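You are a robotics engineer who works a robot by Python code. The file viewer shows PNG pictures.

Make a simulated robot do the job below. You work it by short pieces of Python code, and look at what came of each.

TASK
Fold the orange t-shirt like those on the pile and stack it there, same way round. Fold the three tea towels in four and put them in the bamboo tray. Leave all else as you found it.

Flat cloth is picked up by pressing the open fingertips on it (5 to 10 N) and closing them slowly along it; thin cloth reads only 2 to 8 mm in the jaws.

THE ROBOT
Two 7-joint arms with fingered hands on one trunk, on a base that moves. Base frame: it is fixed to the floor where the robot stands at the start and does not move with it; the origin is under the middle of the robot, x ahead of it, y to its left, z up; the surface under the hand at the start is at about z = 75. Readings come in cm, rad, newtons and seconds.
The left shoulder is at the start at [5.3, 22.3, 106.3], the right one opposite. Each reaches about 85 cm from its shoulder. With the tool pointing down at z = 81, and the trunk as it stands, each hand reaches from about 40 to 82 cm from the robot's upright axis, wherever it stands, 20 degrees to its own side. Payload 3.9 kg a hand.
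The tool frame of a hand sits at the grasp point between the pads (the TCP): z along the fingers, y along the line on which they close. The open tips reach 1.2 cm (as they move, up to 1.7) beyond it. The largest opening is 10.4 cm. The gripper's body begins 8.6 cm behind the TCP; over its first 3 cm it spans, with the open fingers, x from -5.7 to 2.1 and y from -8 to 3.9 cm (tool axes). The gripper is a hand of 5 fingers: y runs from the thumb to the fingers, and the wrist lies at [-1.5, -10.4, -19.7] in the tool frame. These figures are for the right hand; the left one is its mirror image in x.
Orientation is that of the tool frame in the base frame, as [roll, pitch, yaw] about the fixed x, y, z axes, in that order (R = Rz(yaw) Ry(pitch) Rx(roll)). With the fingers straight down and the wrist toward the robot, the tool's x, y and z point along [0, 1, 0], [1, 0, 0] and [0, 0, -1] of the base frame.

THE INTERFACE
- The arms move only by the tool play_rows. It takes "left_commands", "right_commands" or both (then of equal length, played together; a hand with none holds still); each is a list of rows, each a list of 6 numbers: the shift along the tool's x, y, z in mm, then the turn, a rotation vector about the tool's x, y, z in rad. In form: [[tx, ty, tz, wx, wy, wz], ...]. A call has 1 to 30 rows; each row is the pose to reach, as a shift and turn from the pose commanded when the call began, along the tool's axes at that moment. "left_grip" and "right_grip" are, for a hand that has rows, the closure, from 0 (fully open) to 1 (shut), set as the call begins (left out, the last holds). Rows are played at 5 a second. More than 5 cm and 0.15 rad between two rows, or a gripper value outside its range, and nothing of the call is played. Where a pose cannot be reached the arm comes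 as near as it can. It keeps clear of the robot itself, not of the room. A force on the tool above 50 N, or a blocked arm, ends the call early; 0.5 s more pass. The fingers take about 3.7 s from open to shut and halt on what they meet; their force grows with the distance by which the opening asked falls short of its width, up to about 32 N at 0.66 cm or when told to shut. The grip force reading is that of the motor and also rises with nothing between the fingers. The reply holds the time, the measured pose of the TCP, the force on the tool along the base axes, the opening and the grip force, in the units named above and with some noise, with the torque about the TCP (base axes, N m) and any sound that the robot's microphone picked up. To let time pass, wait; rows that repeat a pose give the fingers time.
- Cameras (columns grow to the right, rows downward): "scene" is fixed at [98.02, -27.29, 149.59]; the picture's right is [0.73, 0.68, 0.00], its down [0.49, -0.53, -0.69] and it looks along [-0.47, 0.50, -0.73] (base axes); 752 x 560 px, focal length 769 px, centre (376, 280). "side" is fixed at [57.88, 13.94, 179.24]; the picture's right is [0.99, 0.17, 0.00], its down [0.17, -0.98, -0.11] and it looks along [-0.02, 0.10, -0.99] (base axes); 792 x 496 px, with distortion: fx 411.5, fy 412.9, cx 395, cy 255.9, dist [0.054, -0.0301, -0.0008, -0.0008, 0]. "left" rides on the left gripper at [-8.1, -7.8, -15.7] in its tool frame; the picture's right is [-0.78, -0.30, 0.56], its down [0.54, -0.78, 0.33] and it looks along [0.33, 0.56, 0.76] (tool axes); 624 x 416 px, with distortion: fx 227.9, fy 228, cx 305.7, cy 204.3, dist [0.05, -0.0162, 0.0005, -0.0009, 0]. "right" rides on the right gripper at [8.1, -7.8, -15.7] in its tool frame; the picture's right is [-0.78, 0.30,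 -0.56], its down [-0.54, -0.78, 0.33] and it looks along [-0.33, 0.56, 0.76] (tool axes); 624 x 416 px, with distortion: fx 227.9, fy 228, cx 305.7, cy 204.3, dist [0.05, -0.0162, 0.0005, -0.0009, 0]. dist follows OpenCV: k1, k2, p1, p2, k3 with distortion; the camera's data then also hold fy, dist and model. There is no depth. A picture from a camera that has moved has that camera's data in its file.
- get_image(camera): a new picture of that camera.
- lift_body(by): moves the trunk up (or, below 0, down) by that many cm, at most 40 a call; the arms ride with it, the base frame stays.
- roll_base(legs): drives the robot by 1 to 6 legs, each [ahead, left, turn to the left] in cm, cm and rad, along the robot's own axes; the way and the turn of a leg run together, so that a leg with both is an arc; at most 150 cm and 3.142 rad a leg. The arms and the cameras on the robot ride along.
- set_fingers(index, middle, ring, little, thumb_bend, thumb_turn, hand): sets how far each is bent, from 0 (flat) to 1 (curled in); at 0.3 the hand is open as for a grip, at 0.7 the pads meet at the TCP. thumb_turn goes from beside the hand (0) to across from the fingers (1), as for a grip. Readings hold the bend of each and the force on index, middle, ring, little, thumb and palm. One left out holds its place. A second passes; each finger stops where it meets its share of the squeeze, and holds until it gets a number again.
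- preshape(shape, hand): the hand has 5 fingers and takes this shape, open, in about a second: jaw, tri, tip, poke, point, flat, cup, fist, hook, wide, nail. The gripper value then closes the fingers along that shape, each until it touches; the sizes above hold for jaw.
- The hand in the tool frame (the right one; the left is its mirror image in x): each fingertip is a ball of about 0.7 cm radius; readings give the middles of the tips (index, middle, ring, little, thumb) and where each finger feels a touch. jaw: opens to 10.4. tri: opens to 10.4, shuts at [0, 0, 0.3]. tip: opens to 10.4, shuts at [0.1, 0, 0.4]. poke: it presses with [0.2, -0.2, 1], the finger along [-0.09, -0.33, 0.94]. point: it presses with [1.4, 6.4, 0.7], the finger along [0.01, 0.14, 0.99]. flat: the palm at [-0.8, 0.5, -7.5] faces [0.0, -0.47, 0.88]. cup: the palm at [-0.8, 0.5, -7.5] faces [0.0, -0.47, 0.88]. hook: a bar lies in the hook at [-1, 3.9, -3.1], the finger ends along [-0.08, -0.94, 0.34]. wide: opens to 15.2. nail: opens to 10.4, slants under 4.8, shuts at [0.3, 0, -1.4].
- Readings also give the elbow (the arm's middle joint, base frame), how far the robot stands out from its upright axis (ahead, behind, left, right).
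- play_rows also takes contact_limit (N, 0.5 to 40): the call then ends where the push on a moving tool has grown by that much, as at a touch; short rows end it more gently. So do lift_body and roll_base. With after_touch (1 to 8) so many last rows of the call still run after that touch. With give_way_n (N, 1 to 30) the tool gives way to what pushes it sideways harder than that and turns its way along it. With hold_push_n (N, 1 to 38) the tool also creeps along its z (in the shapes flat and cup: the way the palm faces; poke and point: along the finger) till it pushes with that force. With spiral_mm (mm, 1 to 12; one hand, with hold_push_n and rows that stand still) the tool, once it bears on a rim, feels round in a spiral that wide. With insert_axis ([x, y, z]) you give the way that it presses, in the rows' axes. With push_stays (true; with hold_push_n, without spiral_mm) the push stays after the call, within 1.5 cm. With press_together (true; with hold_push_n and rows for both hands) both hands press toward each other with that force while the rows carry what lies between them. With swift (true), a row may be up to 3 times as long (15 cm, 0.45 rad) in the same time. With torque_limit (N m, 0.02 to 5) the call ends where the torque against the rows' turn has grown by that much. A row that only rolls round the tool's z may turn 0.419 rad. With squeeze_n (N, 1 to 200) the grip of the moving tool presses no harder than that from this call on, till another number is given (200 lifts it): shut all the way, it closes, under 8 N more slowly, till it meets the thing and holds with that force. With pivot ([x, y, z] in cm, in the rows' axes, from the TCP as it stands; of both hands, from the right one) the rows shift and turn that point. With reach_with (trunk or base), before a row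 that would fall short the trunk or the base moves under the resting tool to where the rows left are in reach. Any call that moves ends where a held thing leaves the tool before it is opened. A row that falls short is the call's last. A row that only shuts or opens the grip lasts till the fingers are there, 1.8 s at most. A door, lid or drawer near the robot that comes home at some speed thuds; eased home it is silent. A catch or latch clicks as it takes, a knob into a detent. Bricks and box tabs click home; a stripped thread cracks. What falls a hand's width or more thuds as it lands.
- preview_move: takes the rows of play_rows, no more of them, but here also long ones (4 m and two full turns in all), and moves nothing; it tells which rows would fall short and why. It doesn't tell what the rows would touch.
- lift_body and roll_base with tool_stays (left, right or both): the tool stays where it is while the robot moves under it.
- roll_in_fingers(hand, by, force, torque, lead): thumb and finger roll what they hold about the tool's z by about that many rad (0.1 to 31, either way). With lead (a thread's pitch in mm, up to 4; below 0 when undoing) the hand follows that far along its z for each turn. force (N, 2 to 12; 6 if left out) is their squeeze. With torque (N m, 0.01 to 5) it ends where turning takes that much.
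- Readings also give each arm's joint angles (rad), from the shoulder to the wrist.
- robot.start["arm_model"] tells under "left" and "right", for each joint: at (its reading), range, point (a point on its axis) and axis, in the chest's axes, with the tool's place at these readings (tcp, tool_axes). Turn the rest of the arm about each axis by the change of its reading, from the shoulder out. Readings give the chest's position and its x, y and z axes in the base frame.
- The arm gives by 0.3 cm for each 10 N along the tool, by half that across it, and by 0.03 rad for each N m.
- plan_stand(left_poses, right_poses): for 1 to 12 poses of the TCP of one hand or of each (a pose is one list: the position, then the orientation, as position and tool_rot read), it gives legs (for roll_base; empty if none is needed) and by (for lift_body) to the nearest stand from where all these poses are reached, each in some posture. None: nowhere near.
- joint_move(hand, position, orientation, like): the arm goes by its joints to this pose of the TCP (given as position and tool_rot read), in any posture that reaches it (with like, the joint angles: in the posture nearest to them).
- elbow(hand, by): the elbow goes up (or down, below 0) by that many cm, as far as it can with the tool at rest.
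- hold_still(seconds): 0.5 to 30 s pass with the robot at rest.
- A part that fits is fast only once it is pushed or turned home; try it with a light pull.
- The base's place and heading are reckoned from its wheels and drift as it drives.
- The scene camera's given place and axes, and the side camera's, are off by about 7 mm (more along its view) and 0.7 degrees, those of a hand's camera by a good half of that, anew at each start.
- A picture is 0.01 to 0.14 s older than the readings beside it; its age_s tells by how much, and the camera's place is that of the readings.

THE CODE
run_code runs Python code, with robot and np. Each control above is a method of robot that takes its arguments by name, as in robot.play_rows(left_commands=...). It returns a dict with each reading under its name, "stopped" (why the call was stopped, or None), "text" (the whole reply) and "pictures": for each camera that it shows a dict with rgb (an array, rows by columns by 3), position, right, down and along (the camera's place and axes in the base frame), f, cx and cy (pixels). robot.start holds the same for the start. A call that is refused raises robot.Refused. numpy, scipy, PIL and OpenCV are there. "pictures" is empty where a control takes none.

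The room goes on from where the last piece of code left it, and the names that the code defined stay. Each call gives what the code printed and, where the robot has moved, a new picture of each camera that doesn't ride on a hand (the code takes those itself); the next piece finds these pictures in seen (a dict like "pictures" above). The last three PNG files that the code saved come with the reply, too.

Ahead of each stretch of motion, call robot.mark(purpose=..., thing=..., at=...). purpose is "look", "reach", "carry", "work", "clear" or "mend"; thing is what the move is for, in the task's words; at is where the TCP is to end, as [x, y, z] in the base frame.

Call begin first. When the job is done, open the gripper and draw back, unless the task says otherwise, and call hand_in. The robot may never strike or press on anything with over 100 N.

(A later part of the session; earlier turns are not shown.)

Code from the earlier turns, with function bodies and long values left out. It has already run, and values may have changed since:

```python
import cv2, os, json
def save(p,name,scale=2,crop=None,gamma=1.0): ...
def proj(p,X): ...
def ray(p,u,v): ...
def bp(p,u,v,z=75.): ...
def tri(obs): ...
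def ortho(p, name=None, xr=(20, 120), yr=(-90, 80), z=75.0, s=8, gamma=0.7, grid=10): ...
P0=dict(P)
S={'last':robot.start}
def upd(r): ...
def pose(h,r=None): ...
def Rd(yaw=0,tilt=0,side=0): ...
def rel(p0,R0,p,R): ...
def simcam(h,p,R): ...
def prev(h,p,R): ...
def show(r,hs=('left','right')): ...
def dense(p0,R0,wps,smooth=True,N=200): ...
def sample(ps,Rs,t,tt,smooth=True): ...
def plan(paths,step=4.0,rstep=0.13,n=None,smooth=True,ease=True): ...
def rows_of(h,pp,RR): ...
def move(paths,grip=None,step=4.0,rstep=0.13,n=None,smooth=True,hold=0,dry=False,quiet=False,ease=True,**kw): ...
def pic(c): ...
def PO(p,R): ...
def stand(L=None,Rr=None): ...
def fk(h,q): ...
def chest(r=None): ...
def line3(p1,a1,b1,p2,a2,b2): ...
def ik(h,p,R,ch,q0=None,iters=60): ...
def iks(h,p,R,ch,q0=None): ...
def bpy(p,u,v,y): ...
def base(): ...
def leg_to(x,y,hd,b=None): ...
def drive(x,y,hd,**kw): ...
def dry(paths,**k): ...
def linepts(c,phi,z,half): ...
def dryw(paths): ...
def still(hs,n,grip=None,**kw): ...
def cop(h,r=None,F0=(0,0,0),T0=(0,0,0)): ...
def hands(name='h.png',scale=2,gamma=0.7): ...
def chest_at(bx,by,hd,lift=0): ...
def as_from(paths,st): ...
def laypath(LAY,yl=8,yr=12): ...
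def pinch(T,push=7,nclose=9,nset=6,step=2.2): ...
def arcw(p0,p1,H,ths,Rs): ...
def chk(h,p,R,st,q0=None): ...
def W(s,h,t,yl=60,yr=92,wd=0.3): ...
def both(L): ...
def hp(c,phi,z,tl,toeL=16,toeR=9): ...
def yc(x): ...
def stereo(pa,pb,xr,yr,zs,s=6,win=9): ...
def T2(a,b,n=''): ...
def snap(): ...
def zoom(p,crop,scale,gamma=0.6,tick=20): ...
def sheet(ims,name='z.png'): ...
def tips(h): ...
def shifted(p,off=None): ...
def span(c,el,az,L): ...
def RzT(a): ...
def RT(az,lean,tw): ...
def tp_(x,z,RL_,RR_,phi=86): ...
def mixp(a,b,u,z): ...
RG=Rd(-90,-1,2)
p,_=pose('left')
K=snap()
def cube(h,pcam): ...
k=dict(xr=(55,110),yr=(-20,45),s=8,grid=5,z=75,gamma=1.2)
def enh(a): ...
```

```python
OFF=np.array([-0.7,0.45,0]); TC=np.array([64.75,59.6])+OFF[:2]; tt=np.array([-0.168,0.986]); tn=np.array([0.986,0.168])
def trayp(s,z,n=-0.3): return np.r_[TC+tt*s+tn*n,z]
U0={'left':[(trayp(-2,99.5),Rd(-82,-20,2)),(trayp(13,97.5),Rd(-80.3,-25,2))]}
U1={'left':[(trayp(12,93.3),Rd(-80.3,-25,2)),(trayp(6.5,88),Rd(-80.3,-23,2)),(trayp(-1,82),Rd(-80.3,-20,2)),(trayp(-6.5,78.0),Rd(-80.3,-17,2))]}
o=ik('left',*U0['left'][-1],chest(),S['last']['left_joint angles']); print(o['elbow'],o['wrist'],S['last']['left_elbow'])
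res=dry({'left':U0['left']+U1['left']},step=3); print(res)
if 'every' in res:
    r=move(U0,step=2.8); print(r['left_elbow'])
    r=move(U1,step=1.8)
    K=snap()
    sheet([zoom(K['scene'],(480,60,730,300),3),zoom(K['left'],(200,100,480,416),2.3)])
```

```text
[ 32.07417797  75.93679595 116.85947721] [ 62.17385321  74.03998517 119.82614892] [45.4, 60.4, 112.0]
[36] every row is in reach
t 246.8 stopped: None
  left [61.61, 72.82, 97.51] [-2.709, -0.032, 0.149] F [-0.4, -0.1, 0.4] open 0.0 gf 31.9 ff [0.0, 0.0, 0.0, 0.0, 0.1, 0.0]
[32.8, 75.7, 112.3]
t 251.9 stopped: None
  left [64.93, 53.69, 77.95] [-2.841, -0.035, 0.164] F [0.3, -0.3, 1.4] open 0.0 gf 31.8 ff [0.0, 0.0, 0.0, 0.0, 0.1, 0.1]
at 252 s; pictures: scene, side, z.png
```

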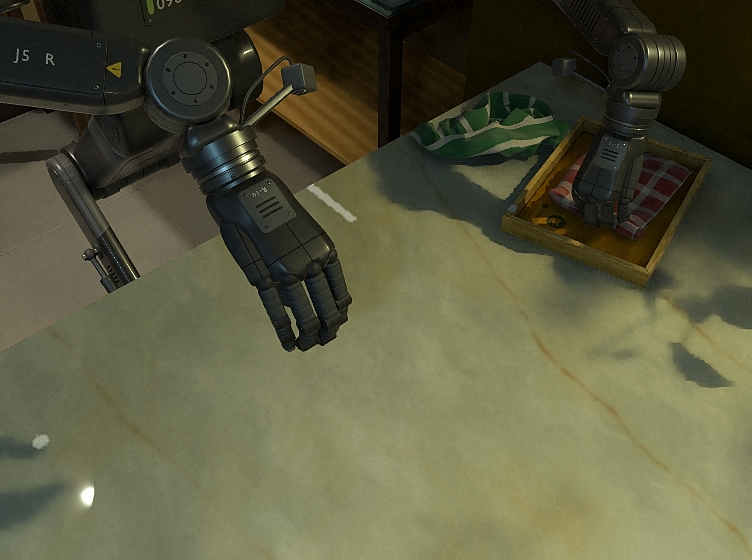

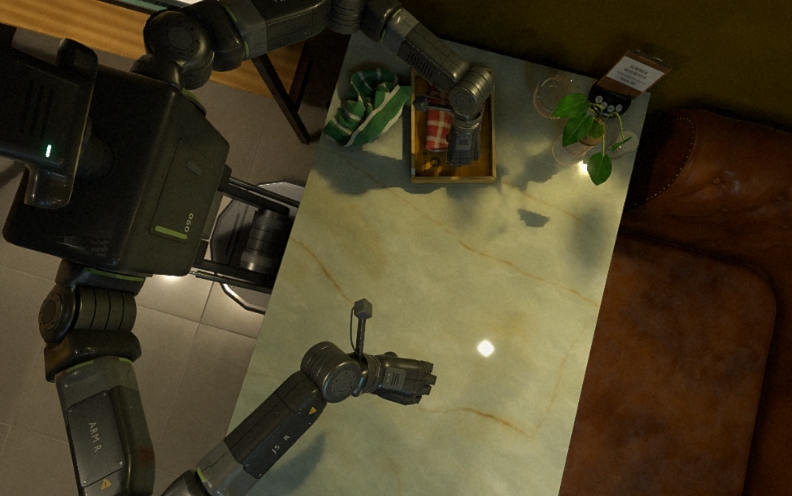

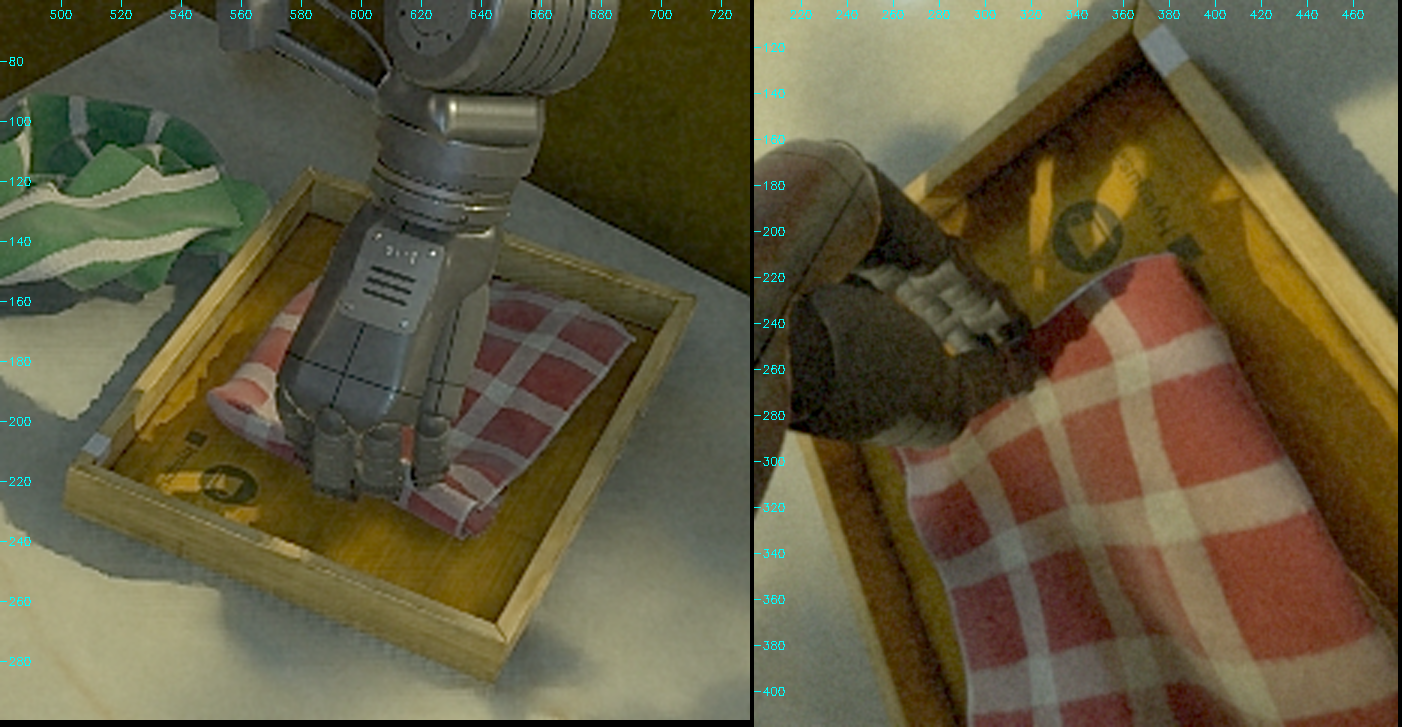

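```python
Rf=Rd(-80.3,-17,2)
r=move({'left':[(trayp(-7.8,78.3),Rf)]},step=0.7,quiet=True)
robot.mark(purpose='clear',thing='red tea towel',at=[float(v) for v in trayp(-9,87)])
r=still(['left'],4,grip=0.74)
U={'left':[(trayp(-8.8,82),Rf),(trayp(-8,89,-2),Rd(-72,-12,2)),([48,70,94],Rd(-35,-8,0))]}
res=dry(U); print(res)
if 'every' in res:
    r=move(U,step=3.2); print(r['left_elbow'])
    K=snap()
    sheet([zoom(K['scene'],(390,60,730,300),2.2),zoom(K['left'],(250,120,624,416),2.2)])
```

```text
t 254.7 stopped: None
  left [65.02, 52.31, 78.29] [-2.843, -0.028, 0.159] F [0.3, -0.3, 0.7] open 2.79 gf 0.0 ff [0.0, 0.1, 0.0, 0.1, 0.0, 0.0]
[12] every row is in reach
t 259.0 stopped: None
  left [47.94, 70.03, 93.87] [-3.007, 0.002, 0.96] F [0.3, -0.6, 0.1] open 2.79 gf 0.1 ff [0.0, 0.1, 0.0, 0.0, 0.1, 0.0]
[12.7, 80.8, 117.4]
at 259 s; pictures: scene, side, z.png
```

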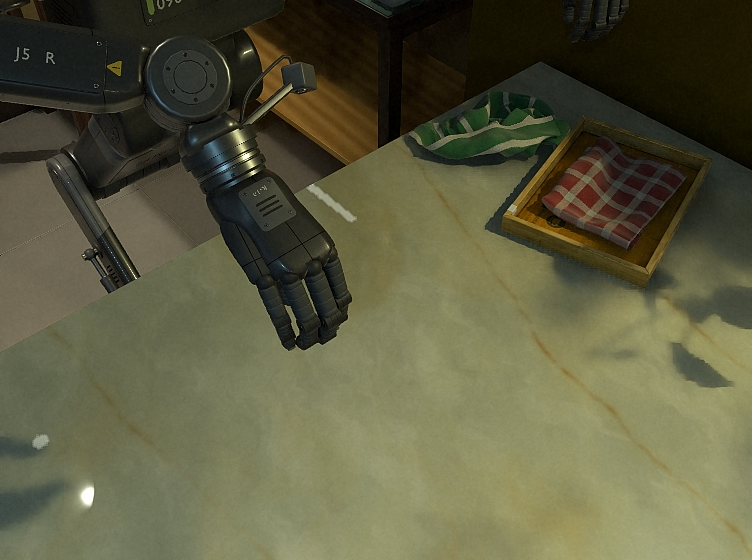

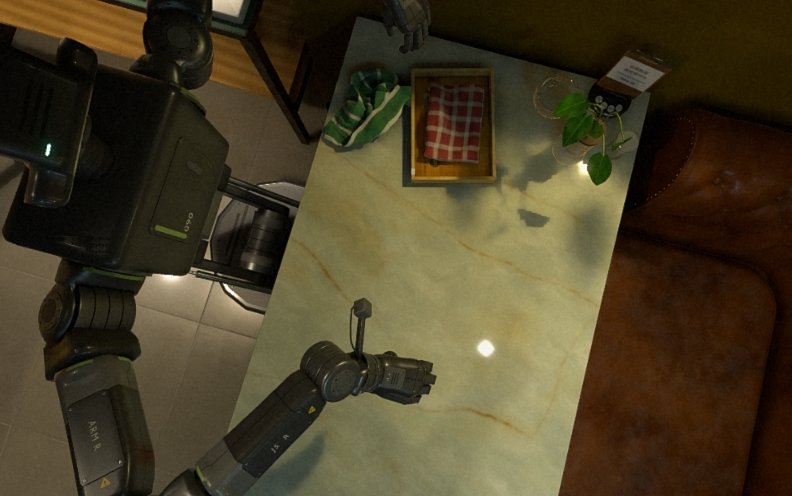

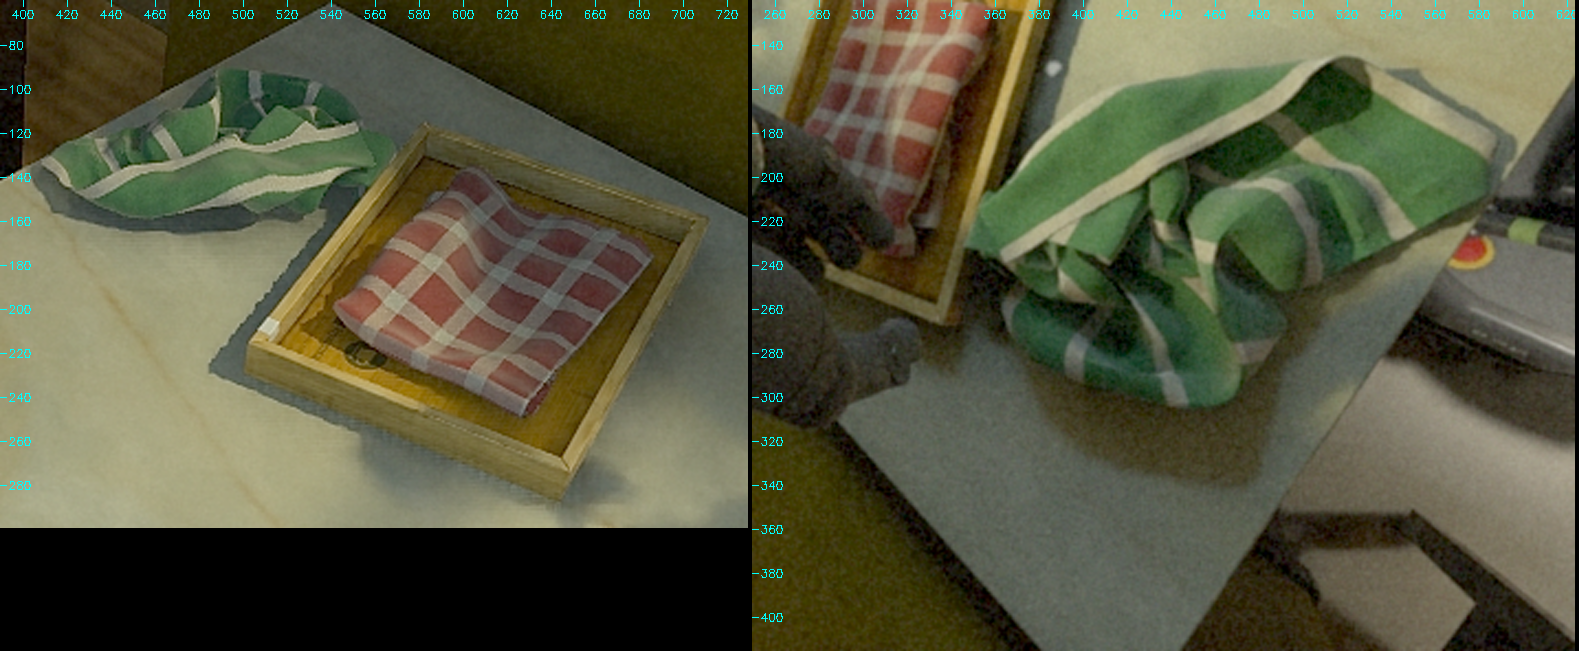

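```python
sheet([zoom(K['scene'],(395,100,490,175),7,tick=10),zoom(K['side'],(315,100,375,160),8,tick=10),zoom(K['left'],(490,130,610,270),4.2)])
k=dict(xr=(28,56),yr=(45,76),s=20,grid=5,z=76.5,gamma=0.6)
sheet([ortho(shifted(K['side']),**k),ortho(K['left'],**k)],'o1.png')
```

```text
at 259 s; pictures: z.png, o1.png
```

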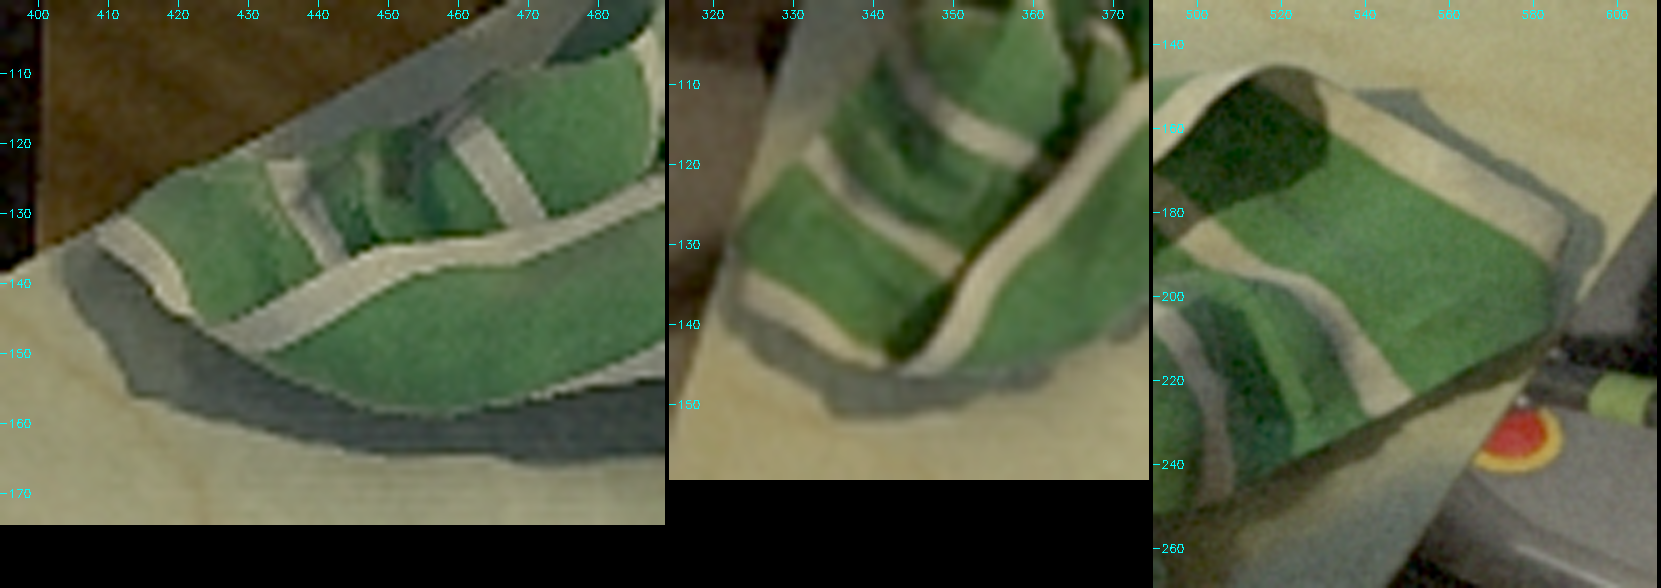

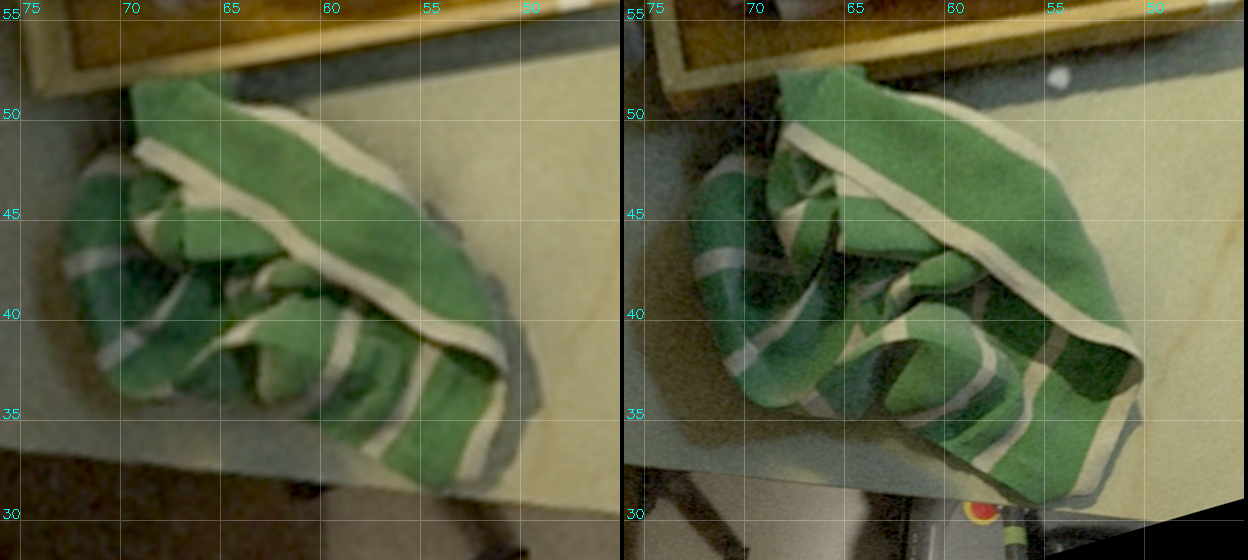

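```python
T2((K['left'],588,182),(shifted(K['scene']),408,134),'corner')
G=np.array([34.0,54.4,77.8]); RG=Rd(-103,-1,0)
H={'left':[([40,60,88],Rd(-75,-4,0)),(G+[0,0,5.5],RG)]}
o=ik('left',G,RG,chest(),S['last']['left_joint angles']); print(o['elbow'],o['margin'],o['j'])
res=dry({'left':H['left']+[(G-[0,0,1.5],RG),(G+[3,-2,10],RG),([48,42,100],Rd(-70,5)),([60,30,128],Rd(-10,25))]}); print(res)
if 'every' in res:
    robot.mark(purpose='reach',thing='green tea towel',at=[float(v) for v in G])
    r=move(H,grip={'left':0.71}); print(r['left_elbow'])
    K=snap()
    k=dict(xr=(26,46),yr=(44,66),s=24,grid=5,z=76,gamma=0.6)
    sheet([ortho(K['left'],**k),zoom(K['scene'],(340,30,520,190),3)],'o1.png')
```

```text
corner [31.2 52.2 75.3] [array([-2.2,  0.3]), array([-0.8, -0.4])]
[ 18.16133682  80.94317942 113.35364694] 0.31060272607885153 4
[44] every row is in reach
t 261.7 stopped: None
  left [34.0, 54.43, 83.27] [-3.121, -0.002, -0.231] F [0.7, -0.3, 0.4] open 3.06 gf 0.2 ff [0.0, 0.0, 0.1, 0.0, 0.0, 0.0]
[15.9, 81.0, 115.5]
at 262 s; pictures: scene, side, o1.png
```

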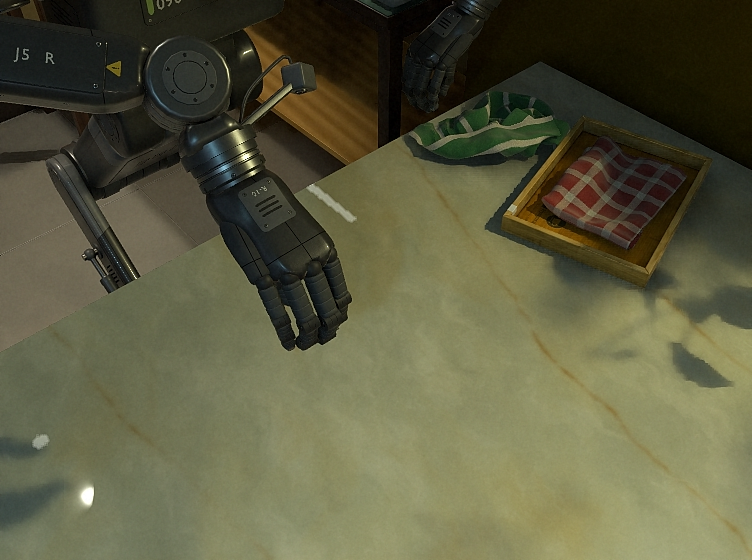

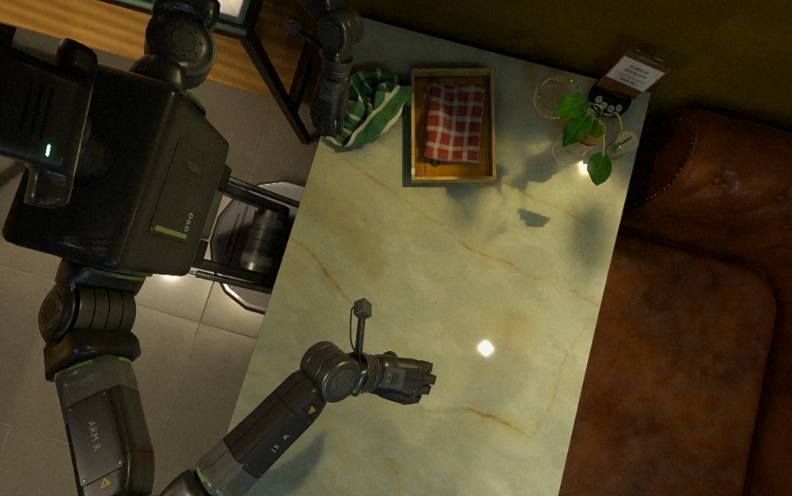

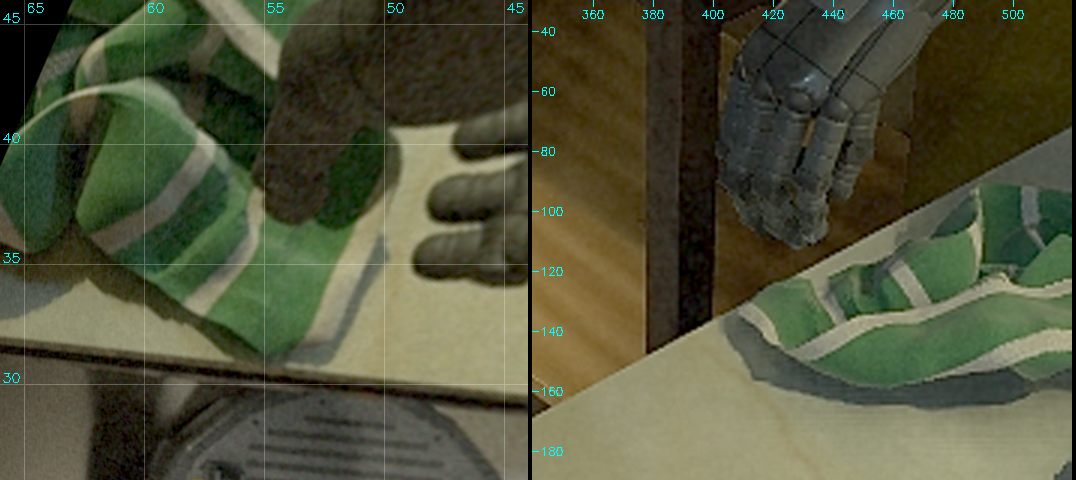

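```python
r=pinch({'left':([34.0,54.6,77.3],RG)},push=6,nclose=8,nset=6)
p,_=pose('left')
robot.mark(purpose='work',thing='green tea towel',at=[55,8,130])
r=move({'left':[(p+[1,-0.5,6],RG),([41,48,97],Rd(-90,2))]},step=3)
K=snap(); sheet([zoom(K['left'],(200,100,560,416),2),zoom(K['scene'],(340,0,620,200),3)],'o1.png')
```

```text
t 264.3 stopped: None
  left [33.97, 54.52, 76.35] [-3.126, 0.002, -0.223] F [1.0, -0.6, 5.1] open 3.08 gf 0.2 ff [0.0, 0.1, 0.0, 0.0, 0.0, 0.0]
  cop left [-2.6  1.2 -0. ]
t 268.0 stopped: None
  left [34.06, 54.51, 76.29] [-3.124, 0.0, -0.223] F [1.5, -0.7, 5.3] open 0.0 gf 32.3 ff [0.1, 0.0, 0.1, 0.1, 0.1, 0.1]
t 271.3 stopped: None
  left [40.99, 48.06, 96.74] [3.107, -0.002, 0.002] F [0.9, -0.6, 0.2] open 0.0 gf 3.4 ff [0.0, 0.0, 0.0, 0.1, 0.0, 0.0]
at 271 s; pictures: scene, side, o1.png
```

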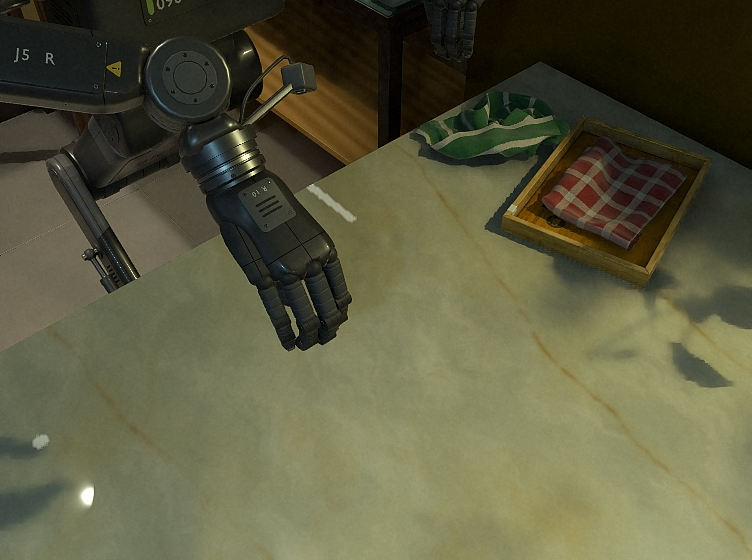

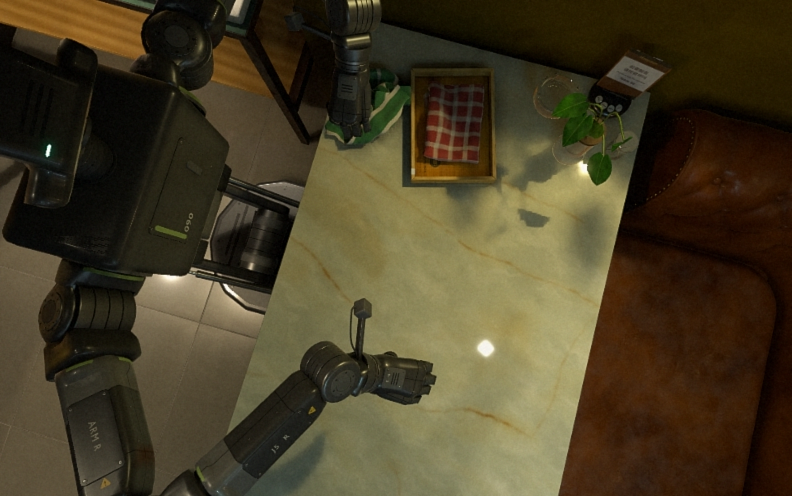

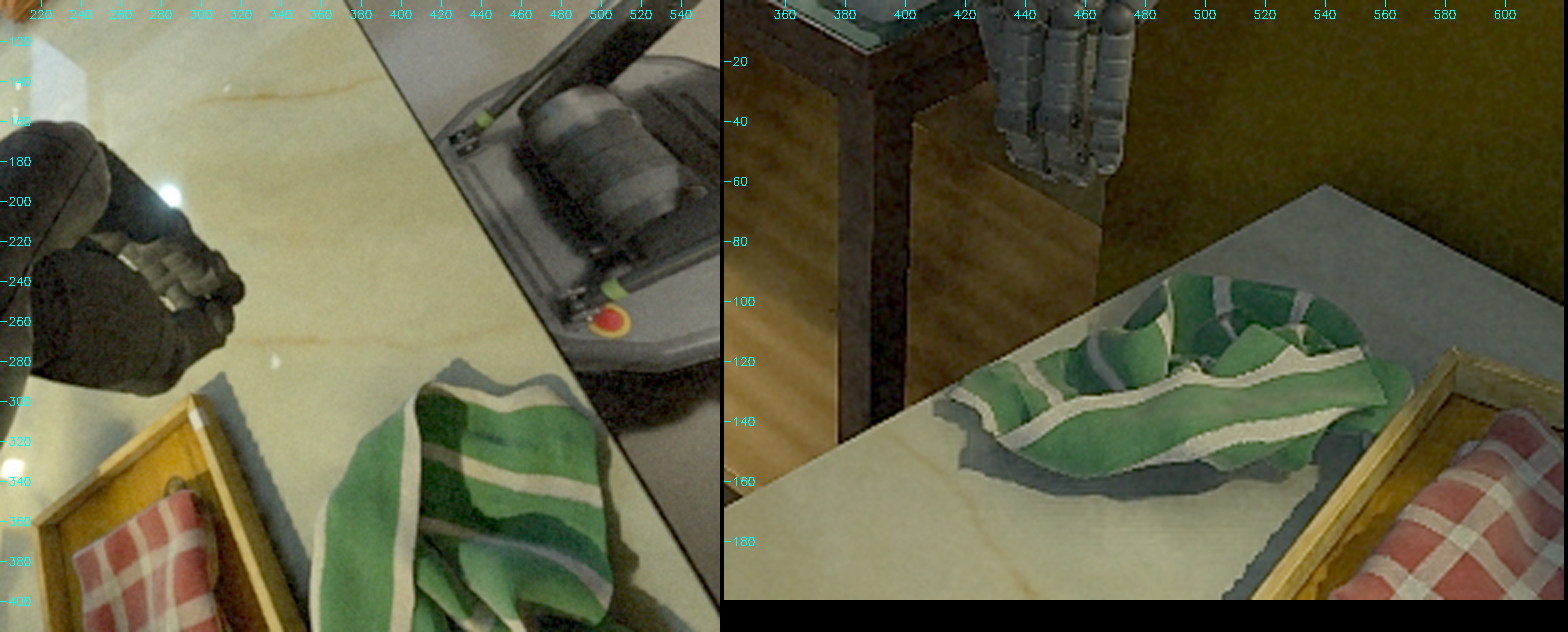

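```python
k=dict(xr=(26,46),yr=(44,66),s=24,grid=5,z=76,gamma=0.6)
sheet([ortho(K['left'],**k),ortho(shifted(K['scene']),**k),ortho(shifted(K['side']),**k)],'o1.png')
print(S['last']['left_fingertips'])
```

```text
[[-0.66, 0.07, 0.38], [1.22, 0.31, 0.39], [2.86, 0.3, 0.12], [4.36, 0.61, -1.23], [0.21, -0.72, 0.14]]
at 271 s; pictures: o1.png
```

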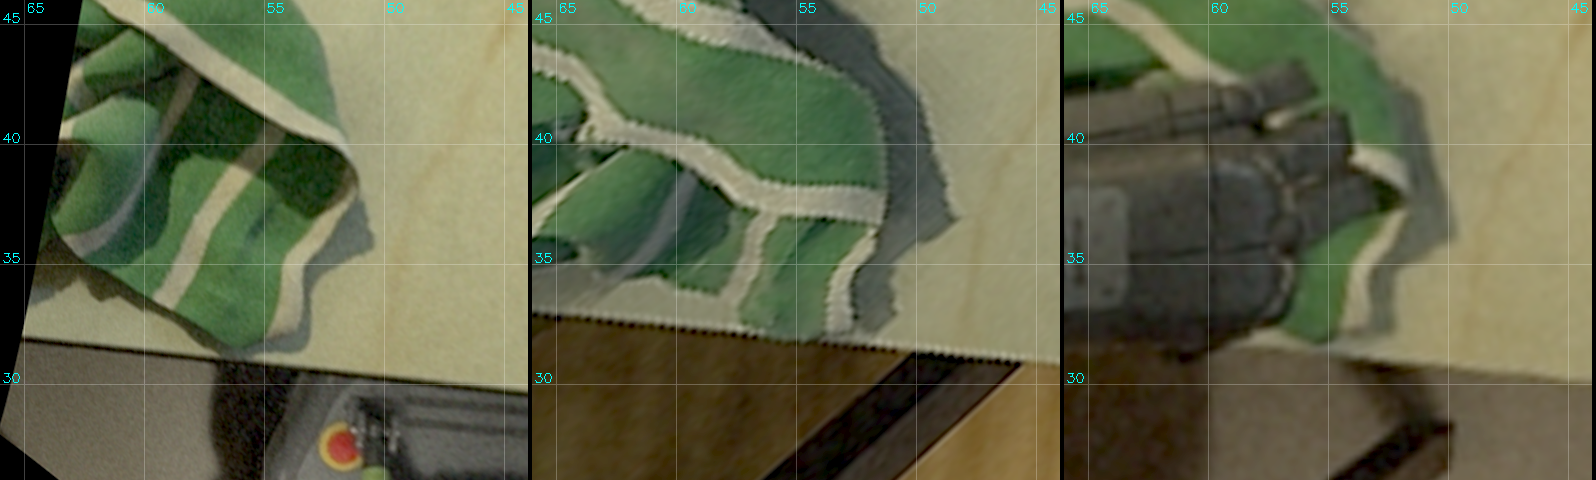

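```python
G=np.array([35.0,56.9,77.5])
robot.mark(purpose='mend',thing='green tea towel',at=[float(v) for v in G])
r=move({'left':[(G+[0.5,-1,8],RG),(G+[0,0,3],RG)]},grip={'left':0.61},quiet=True)
r=pinch({'left':(G,RG)},push=8,nclose=10,nset=6)
print(r['left_fingertips'])
p,_=pose('left')
r=move({'left':[(p+[0.7,-0.5,5],RG)]},step=1.5); print(r['left_fingertips'])
K=snap(); sheet([zoom(K['left'],(200,150,460,380),2.6),zoom(K['scene'],(380,40,560,180),4)],'o1.png')
```

```text
t 276.2 stopped: None
  left [34.98, 56.82, 76.34] [-3.133, 0.0, -0.232] F [-0.5, 0.0, 7.6] open 4.07 gf 0.0 ff [0.0, 0.0, 0.0, 0.0, 0.0, 0.1]
  cop left [-1.9  1.8 -0. ]
t 280.3 stopped: None
  left [35.06, 56.84, 76.37] [-3.126, -0.003, -0.23] F [0.9, 0.2, 6.3] open 0.0 gf 32.4 ff [0.0, 0.0, 0.1, 0.1, 0.1, 0.0]
[[-0.67, 0.52, 0.53], [0.88, 0.38, 0.47], [2.81, 0.0, 0.04], [4.35, 0.19, -1.18], [-0.02, -0.82, 0.38]]
t 281.8 stopped: None
  left [35.78, 56.42, 81.1] [-3.126, -0.002, -0.222] F [1.0, -0.3, 0.1] open 0.0 gf 31.4 ff [0.1, 0.0, 0.1, 0.0, 0.0, 0.0]
[[-0.67, 0.58, 0.55], [1.12, 0.03, 0.39], [2.81, 0.0, 0.04], [4.35, 0.19, -1.18], [0.24, -0.32, 0.11]]
at 282 s; pictures: scene, side, o1.png
```

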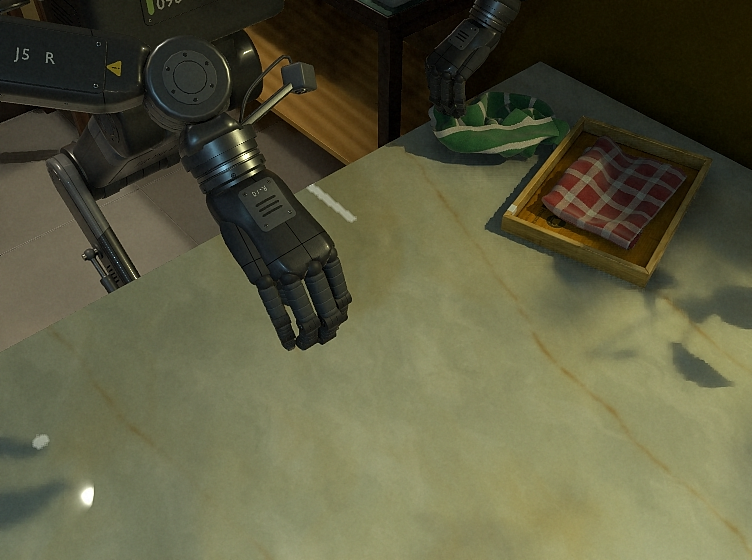

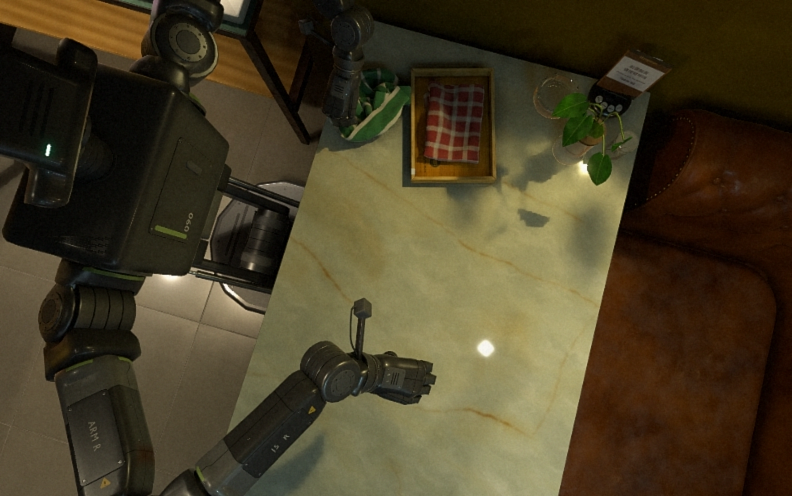

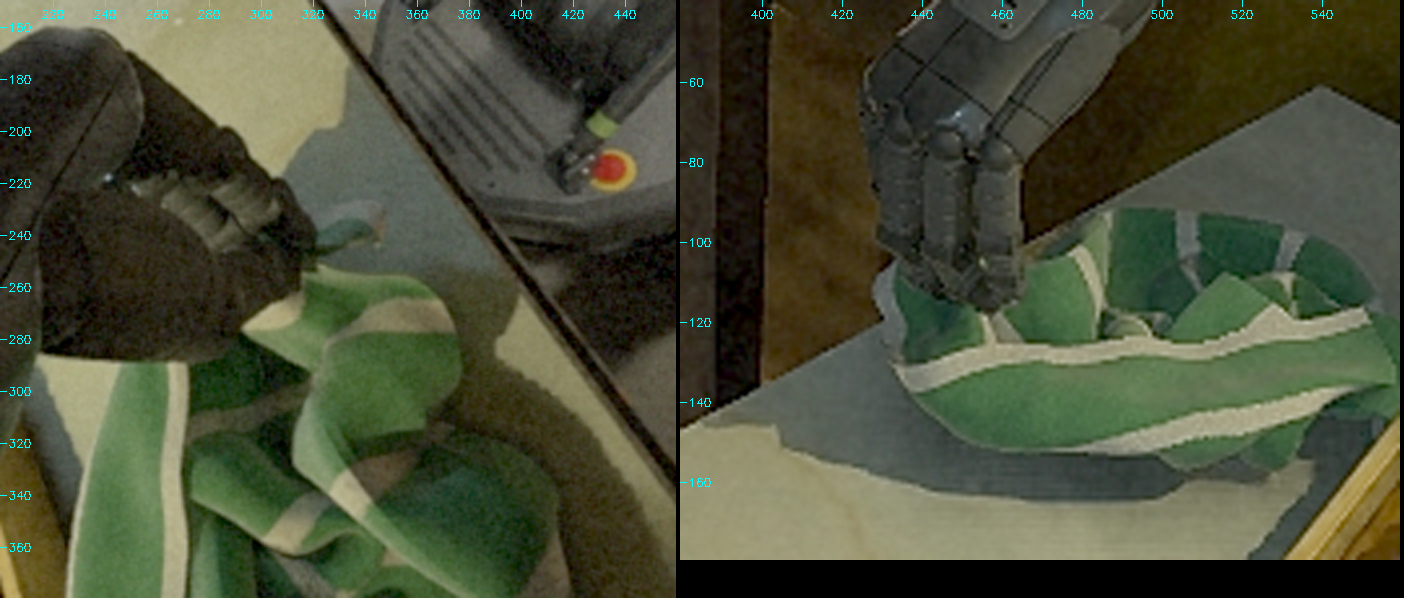

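```python
robot.mark(purpose='work',thing='green tea towel',at=[54,8,128])
U={'left':[([42,52,96],Rd(-92,0)),([54,42,113],Rd(-60,10)),([64,33,128],Rd(-25,22))]}
res=dry(U,step=3); print(res)
if 'every' in res:
    r=move(U,step=3); print(r['left_fingertips'])
    if r['left_finger_force']>20:
        r=drive(0,0,-5)
    K=snap(); save(np.hstack([K['left']['rgb'],K['right']['rgb']]),'h.png',1.25,gamma=0.6)
```

```text
[25] every row is in reach
t 287.9 stopped: None
  left [64.08, 32.94, 127.85] [2.761, 0.003, 1.133] F [1.3, 0.6, 0.2] open 0.0 gf 31.8 ff [0.0, 0.1, 0.0, 0.0, 0.0, 0.0]
[[-0.62, 0.68, 0.46], [1.12, 0.09, 0.43], [2.81, 0.0, 0.04], [4.35, 0.19, -1.18], [0.16, -0.2, 0.17]]
t 290.4 stopped: None
  left [53.95, 6.9, 127.85] [2.761, 0.002, 1.132] F [1.1, 0.2, 0.1] open 0.0 gf 32.3 ff [0.0, 0.0, 0.1, 0.0, 0.1, 0.1]
  right [51.64, -23.48, 97.02] [3.053, -0.002, 1.487] F [0.1, -0.1, -0.1] open 3.95 gf 0.0 ff [0.1, 0.0, 0.1, 0.0, 0.0, 0.0]
  base [0.12, -0.09, -0.093] chest [-0.9, 0.29, 114.02]
at 291 s; pictures: scene, side, h.png
```

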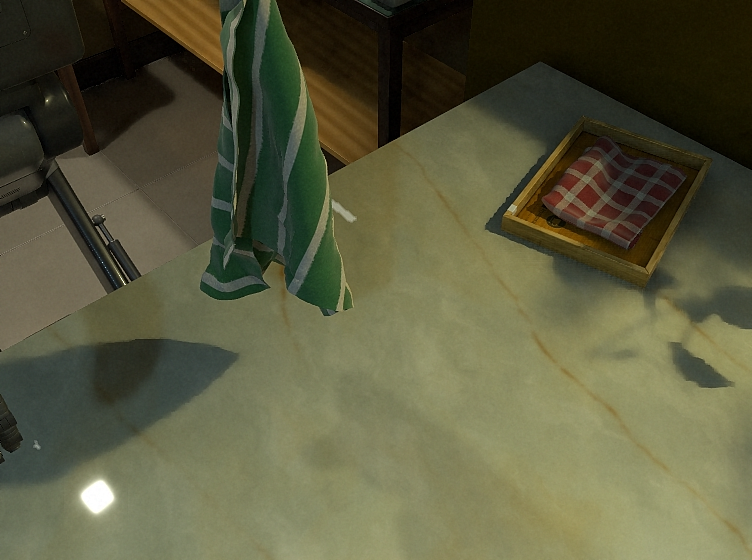

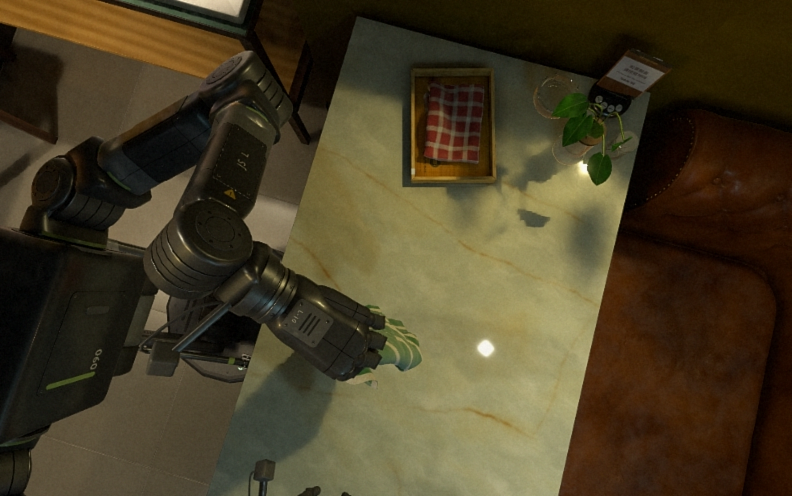

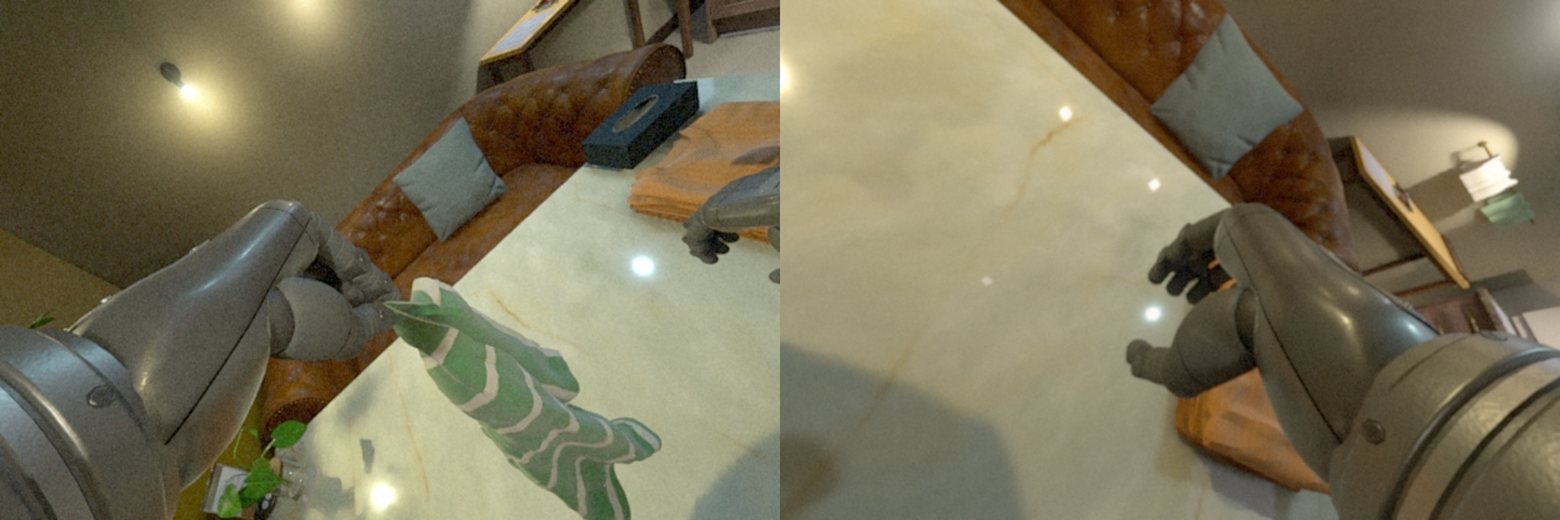

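```python
U={'right':[([50,-16,97],Rd(5,0,72))]}
res=dry(U); print(res)
if 'every' in res:
    robot.mark(purpose='reach',thing='green tea towel',at=[50,2,92])
    r=move(U,grip={'right':0.5})
    K=snap()
    sheet([zoom(K['right'],(0,60,300,380),2.4),zoom(K['scene'],(180,0,380,330),2.4)])
```

```text
[12] every row is in reach
t 297.5 stopped: None
  right [49.99, -15.91, 96.94] [3.141, -1.255, 1.66] F [0.4, -0.4, -0.1] open 5.17 gf 0.1 ff [0.1, 0.1, 0.0, 0.1, 0.0, 0.0]
at 298 s; pictures: scene, side, z.png
```

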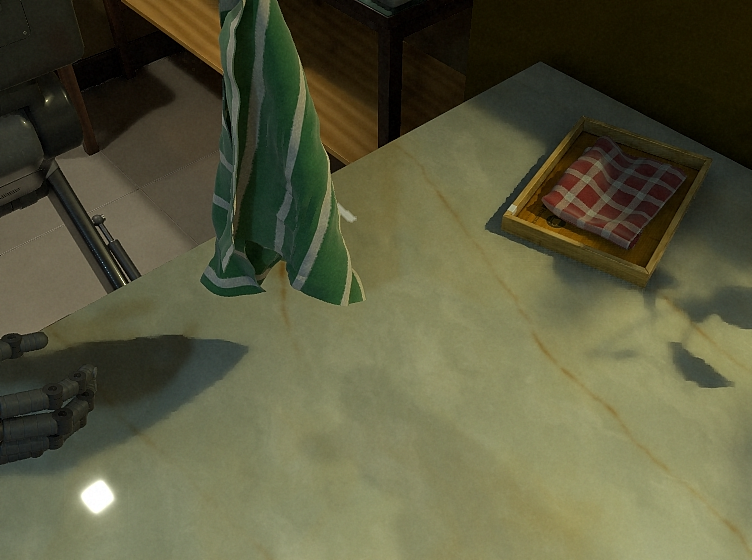

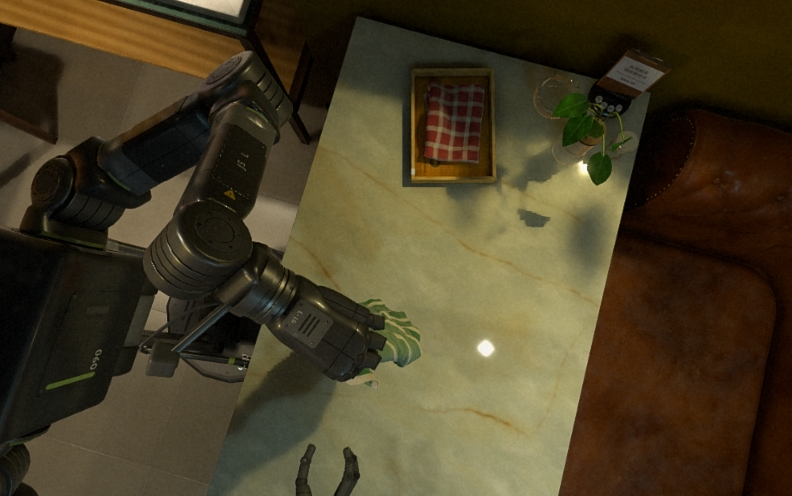

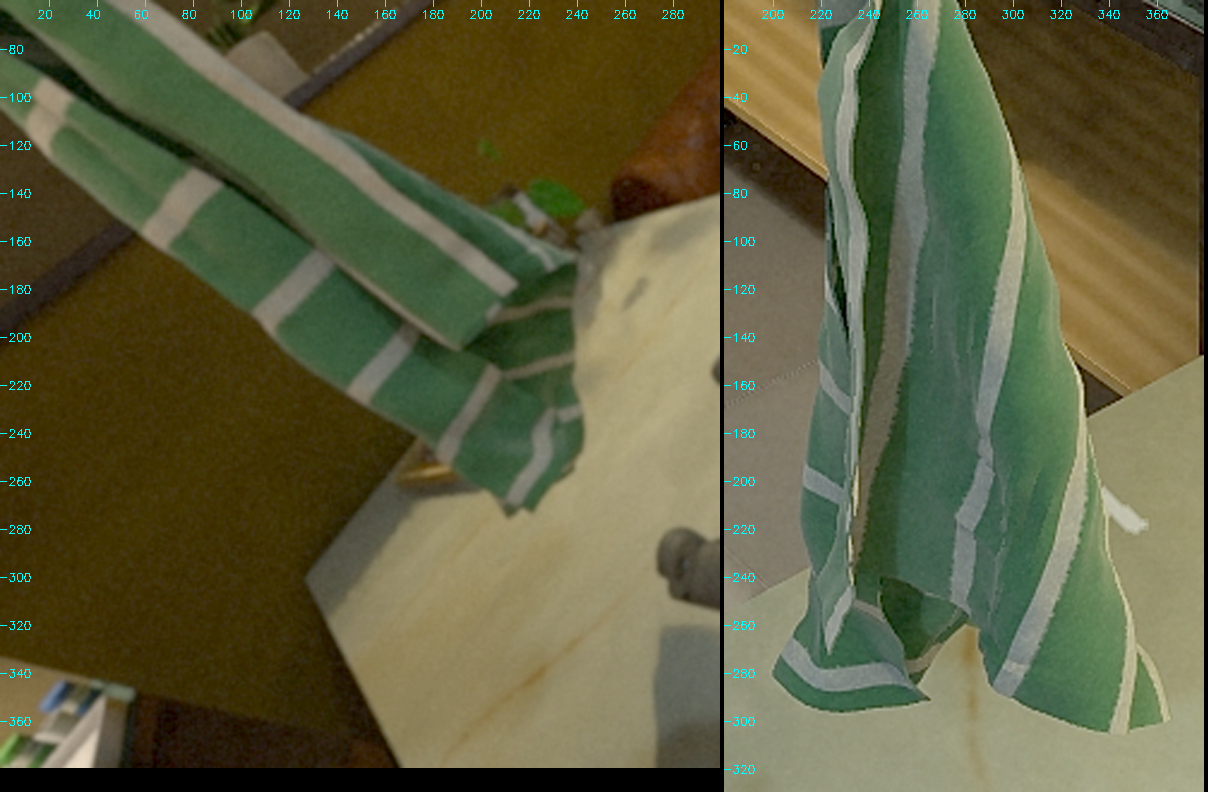

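```python
K=snap()
c=cube('left',K['left']); OFF=c-bp(K['side'],162,360,c[2])+[0.19,0,0]; print(OFF)
OFF=np.array([-0.6,0.4,0])
sheet([zoom(K['right'],(150,150,270,290),5,tick=10),zoom(K['scene'],(190,200,380,320),4,tick=10)])
sheet([zoom(K['left'],(300,210,560,416),3.5),zoom(K['side'],(330,285,440,400),5,tick=10)],'o1.png')
```

```text
[-0.27961703  0.216696    0.        ]
at 298 s; pictures: z.png, o1.png
```

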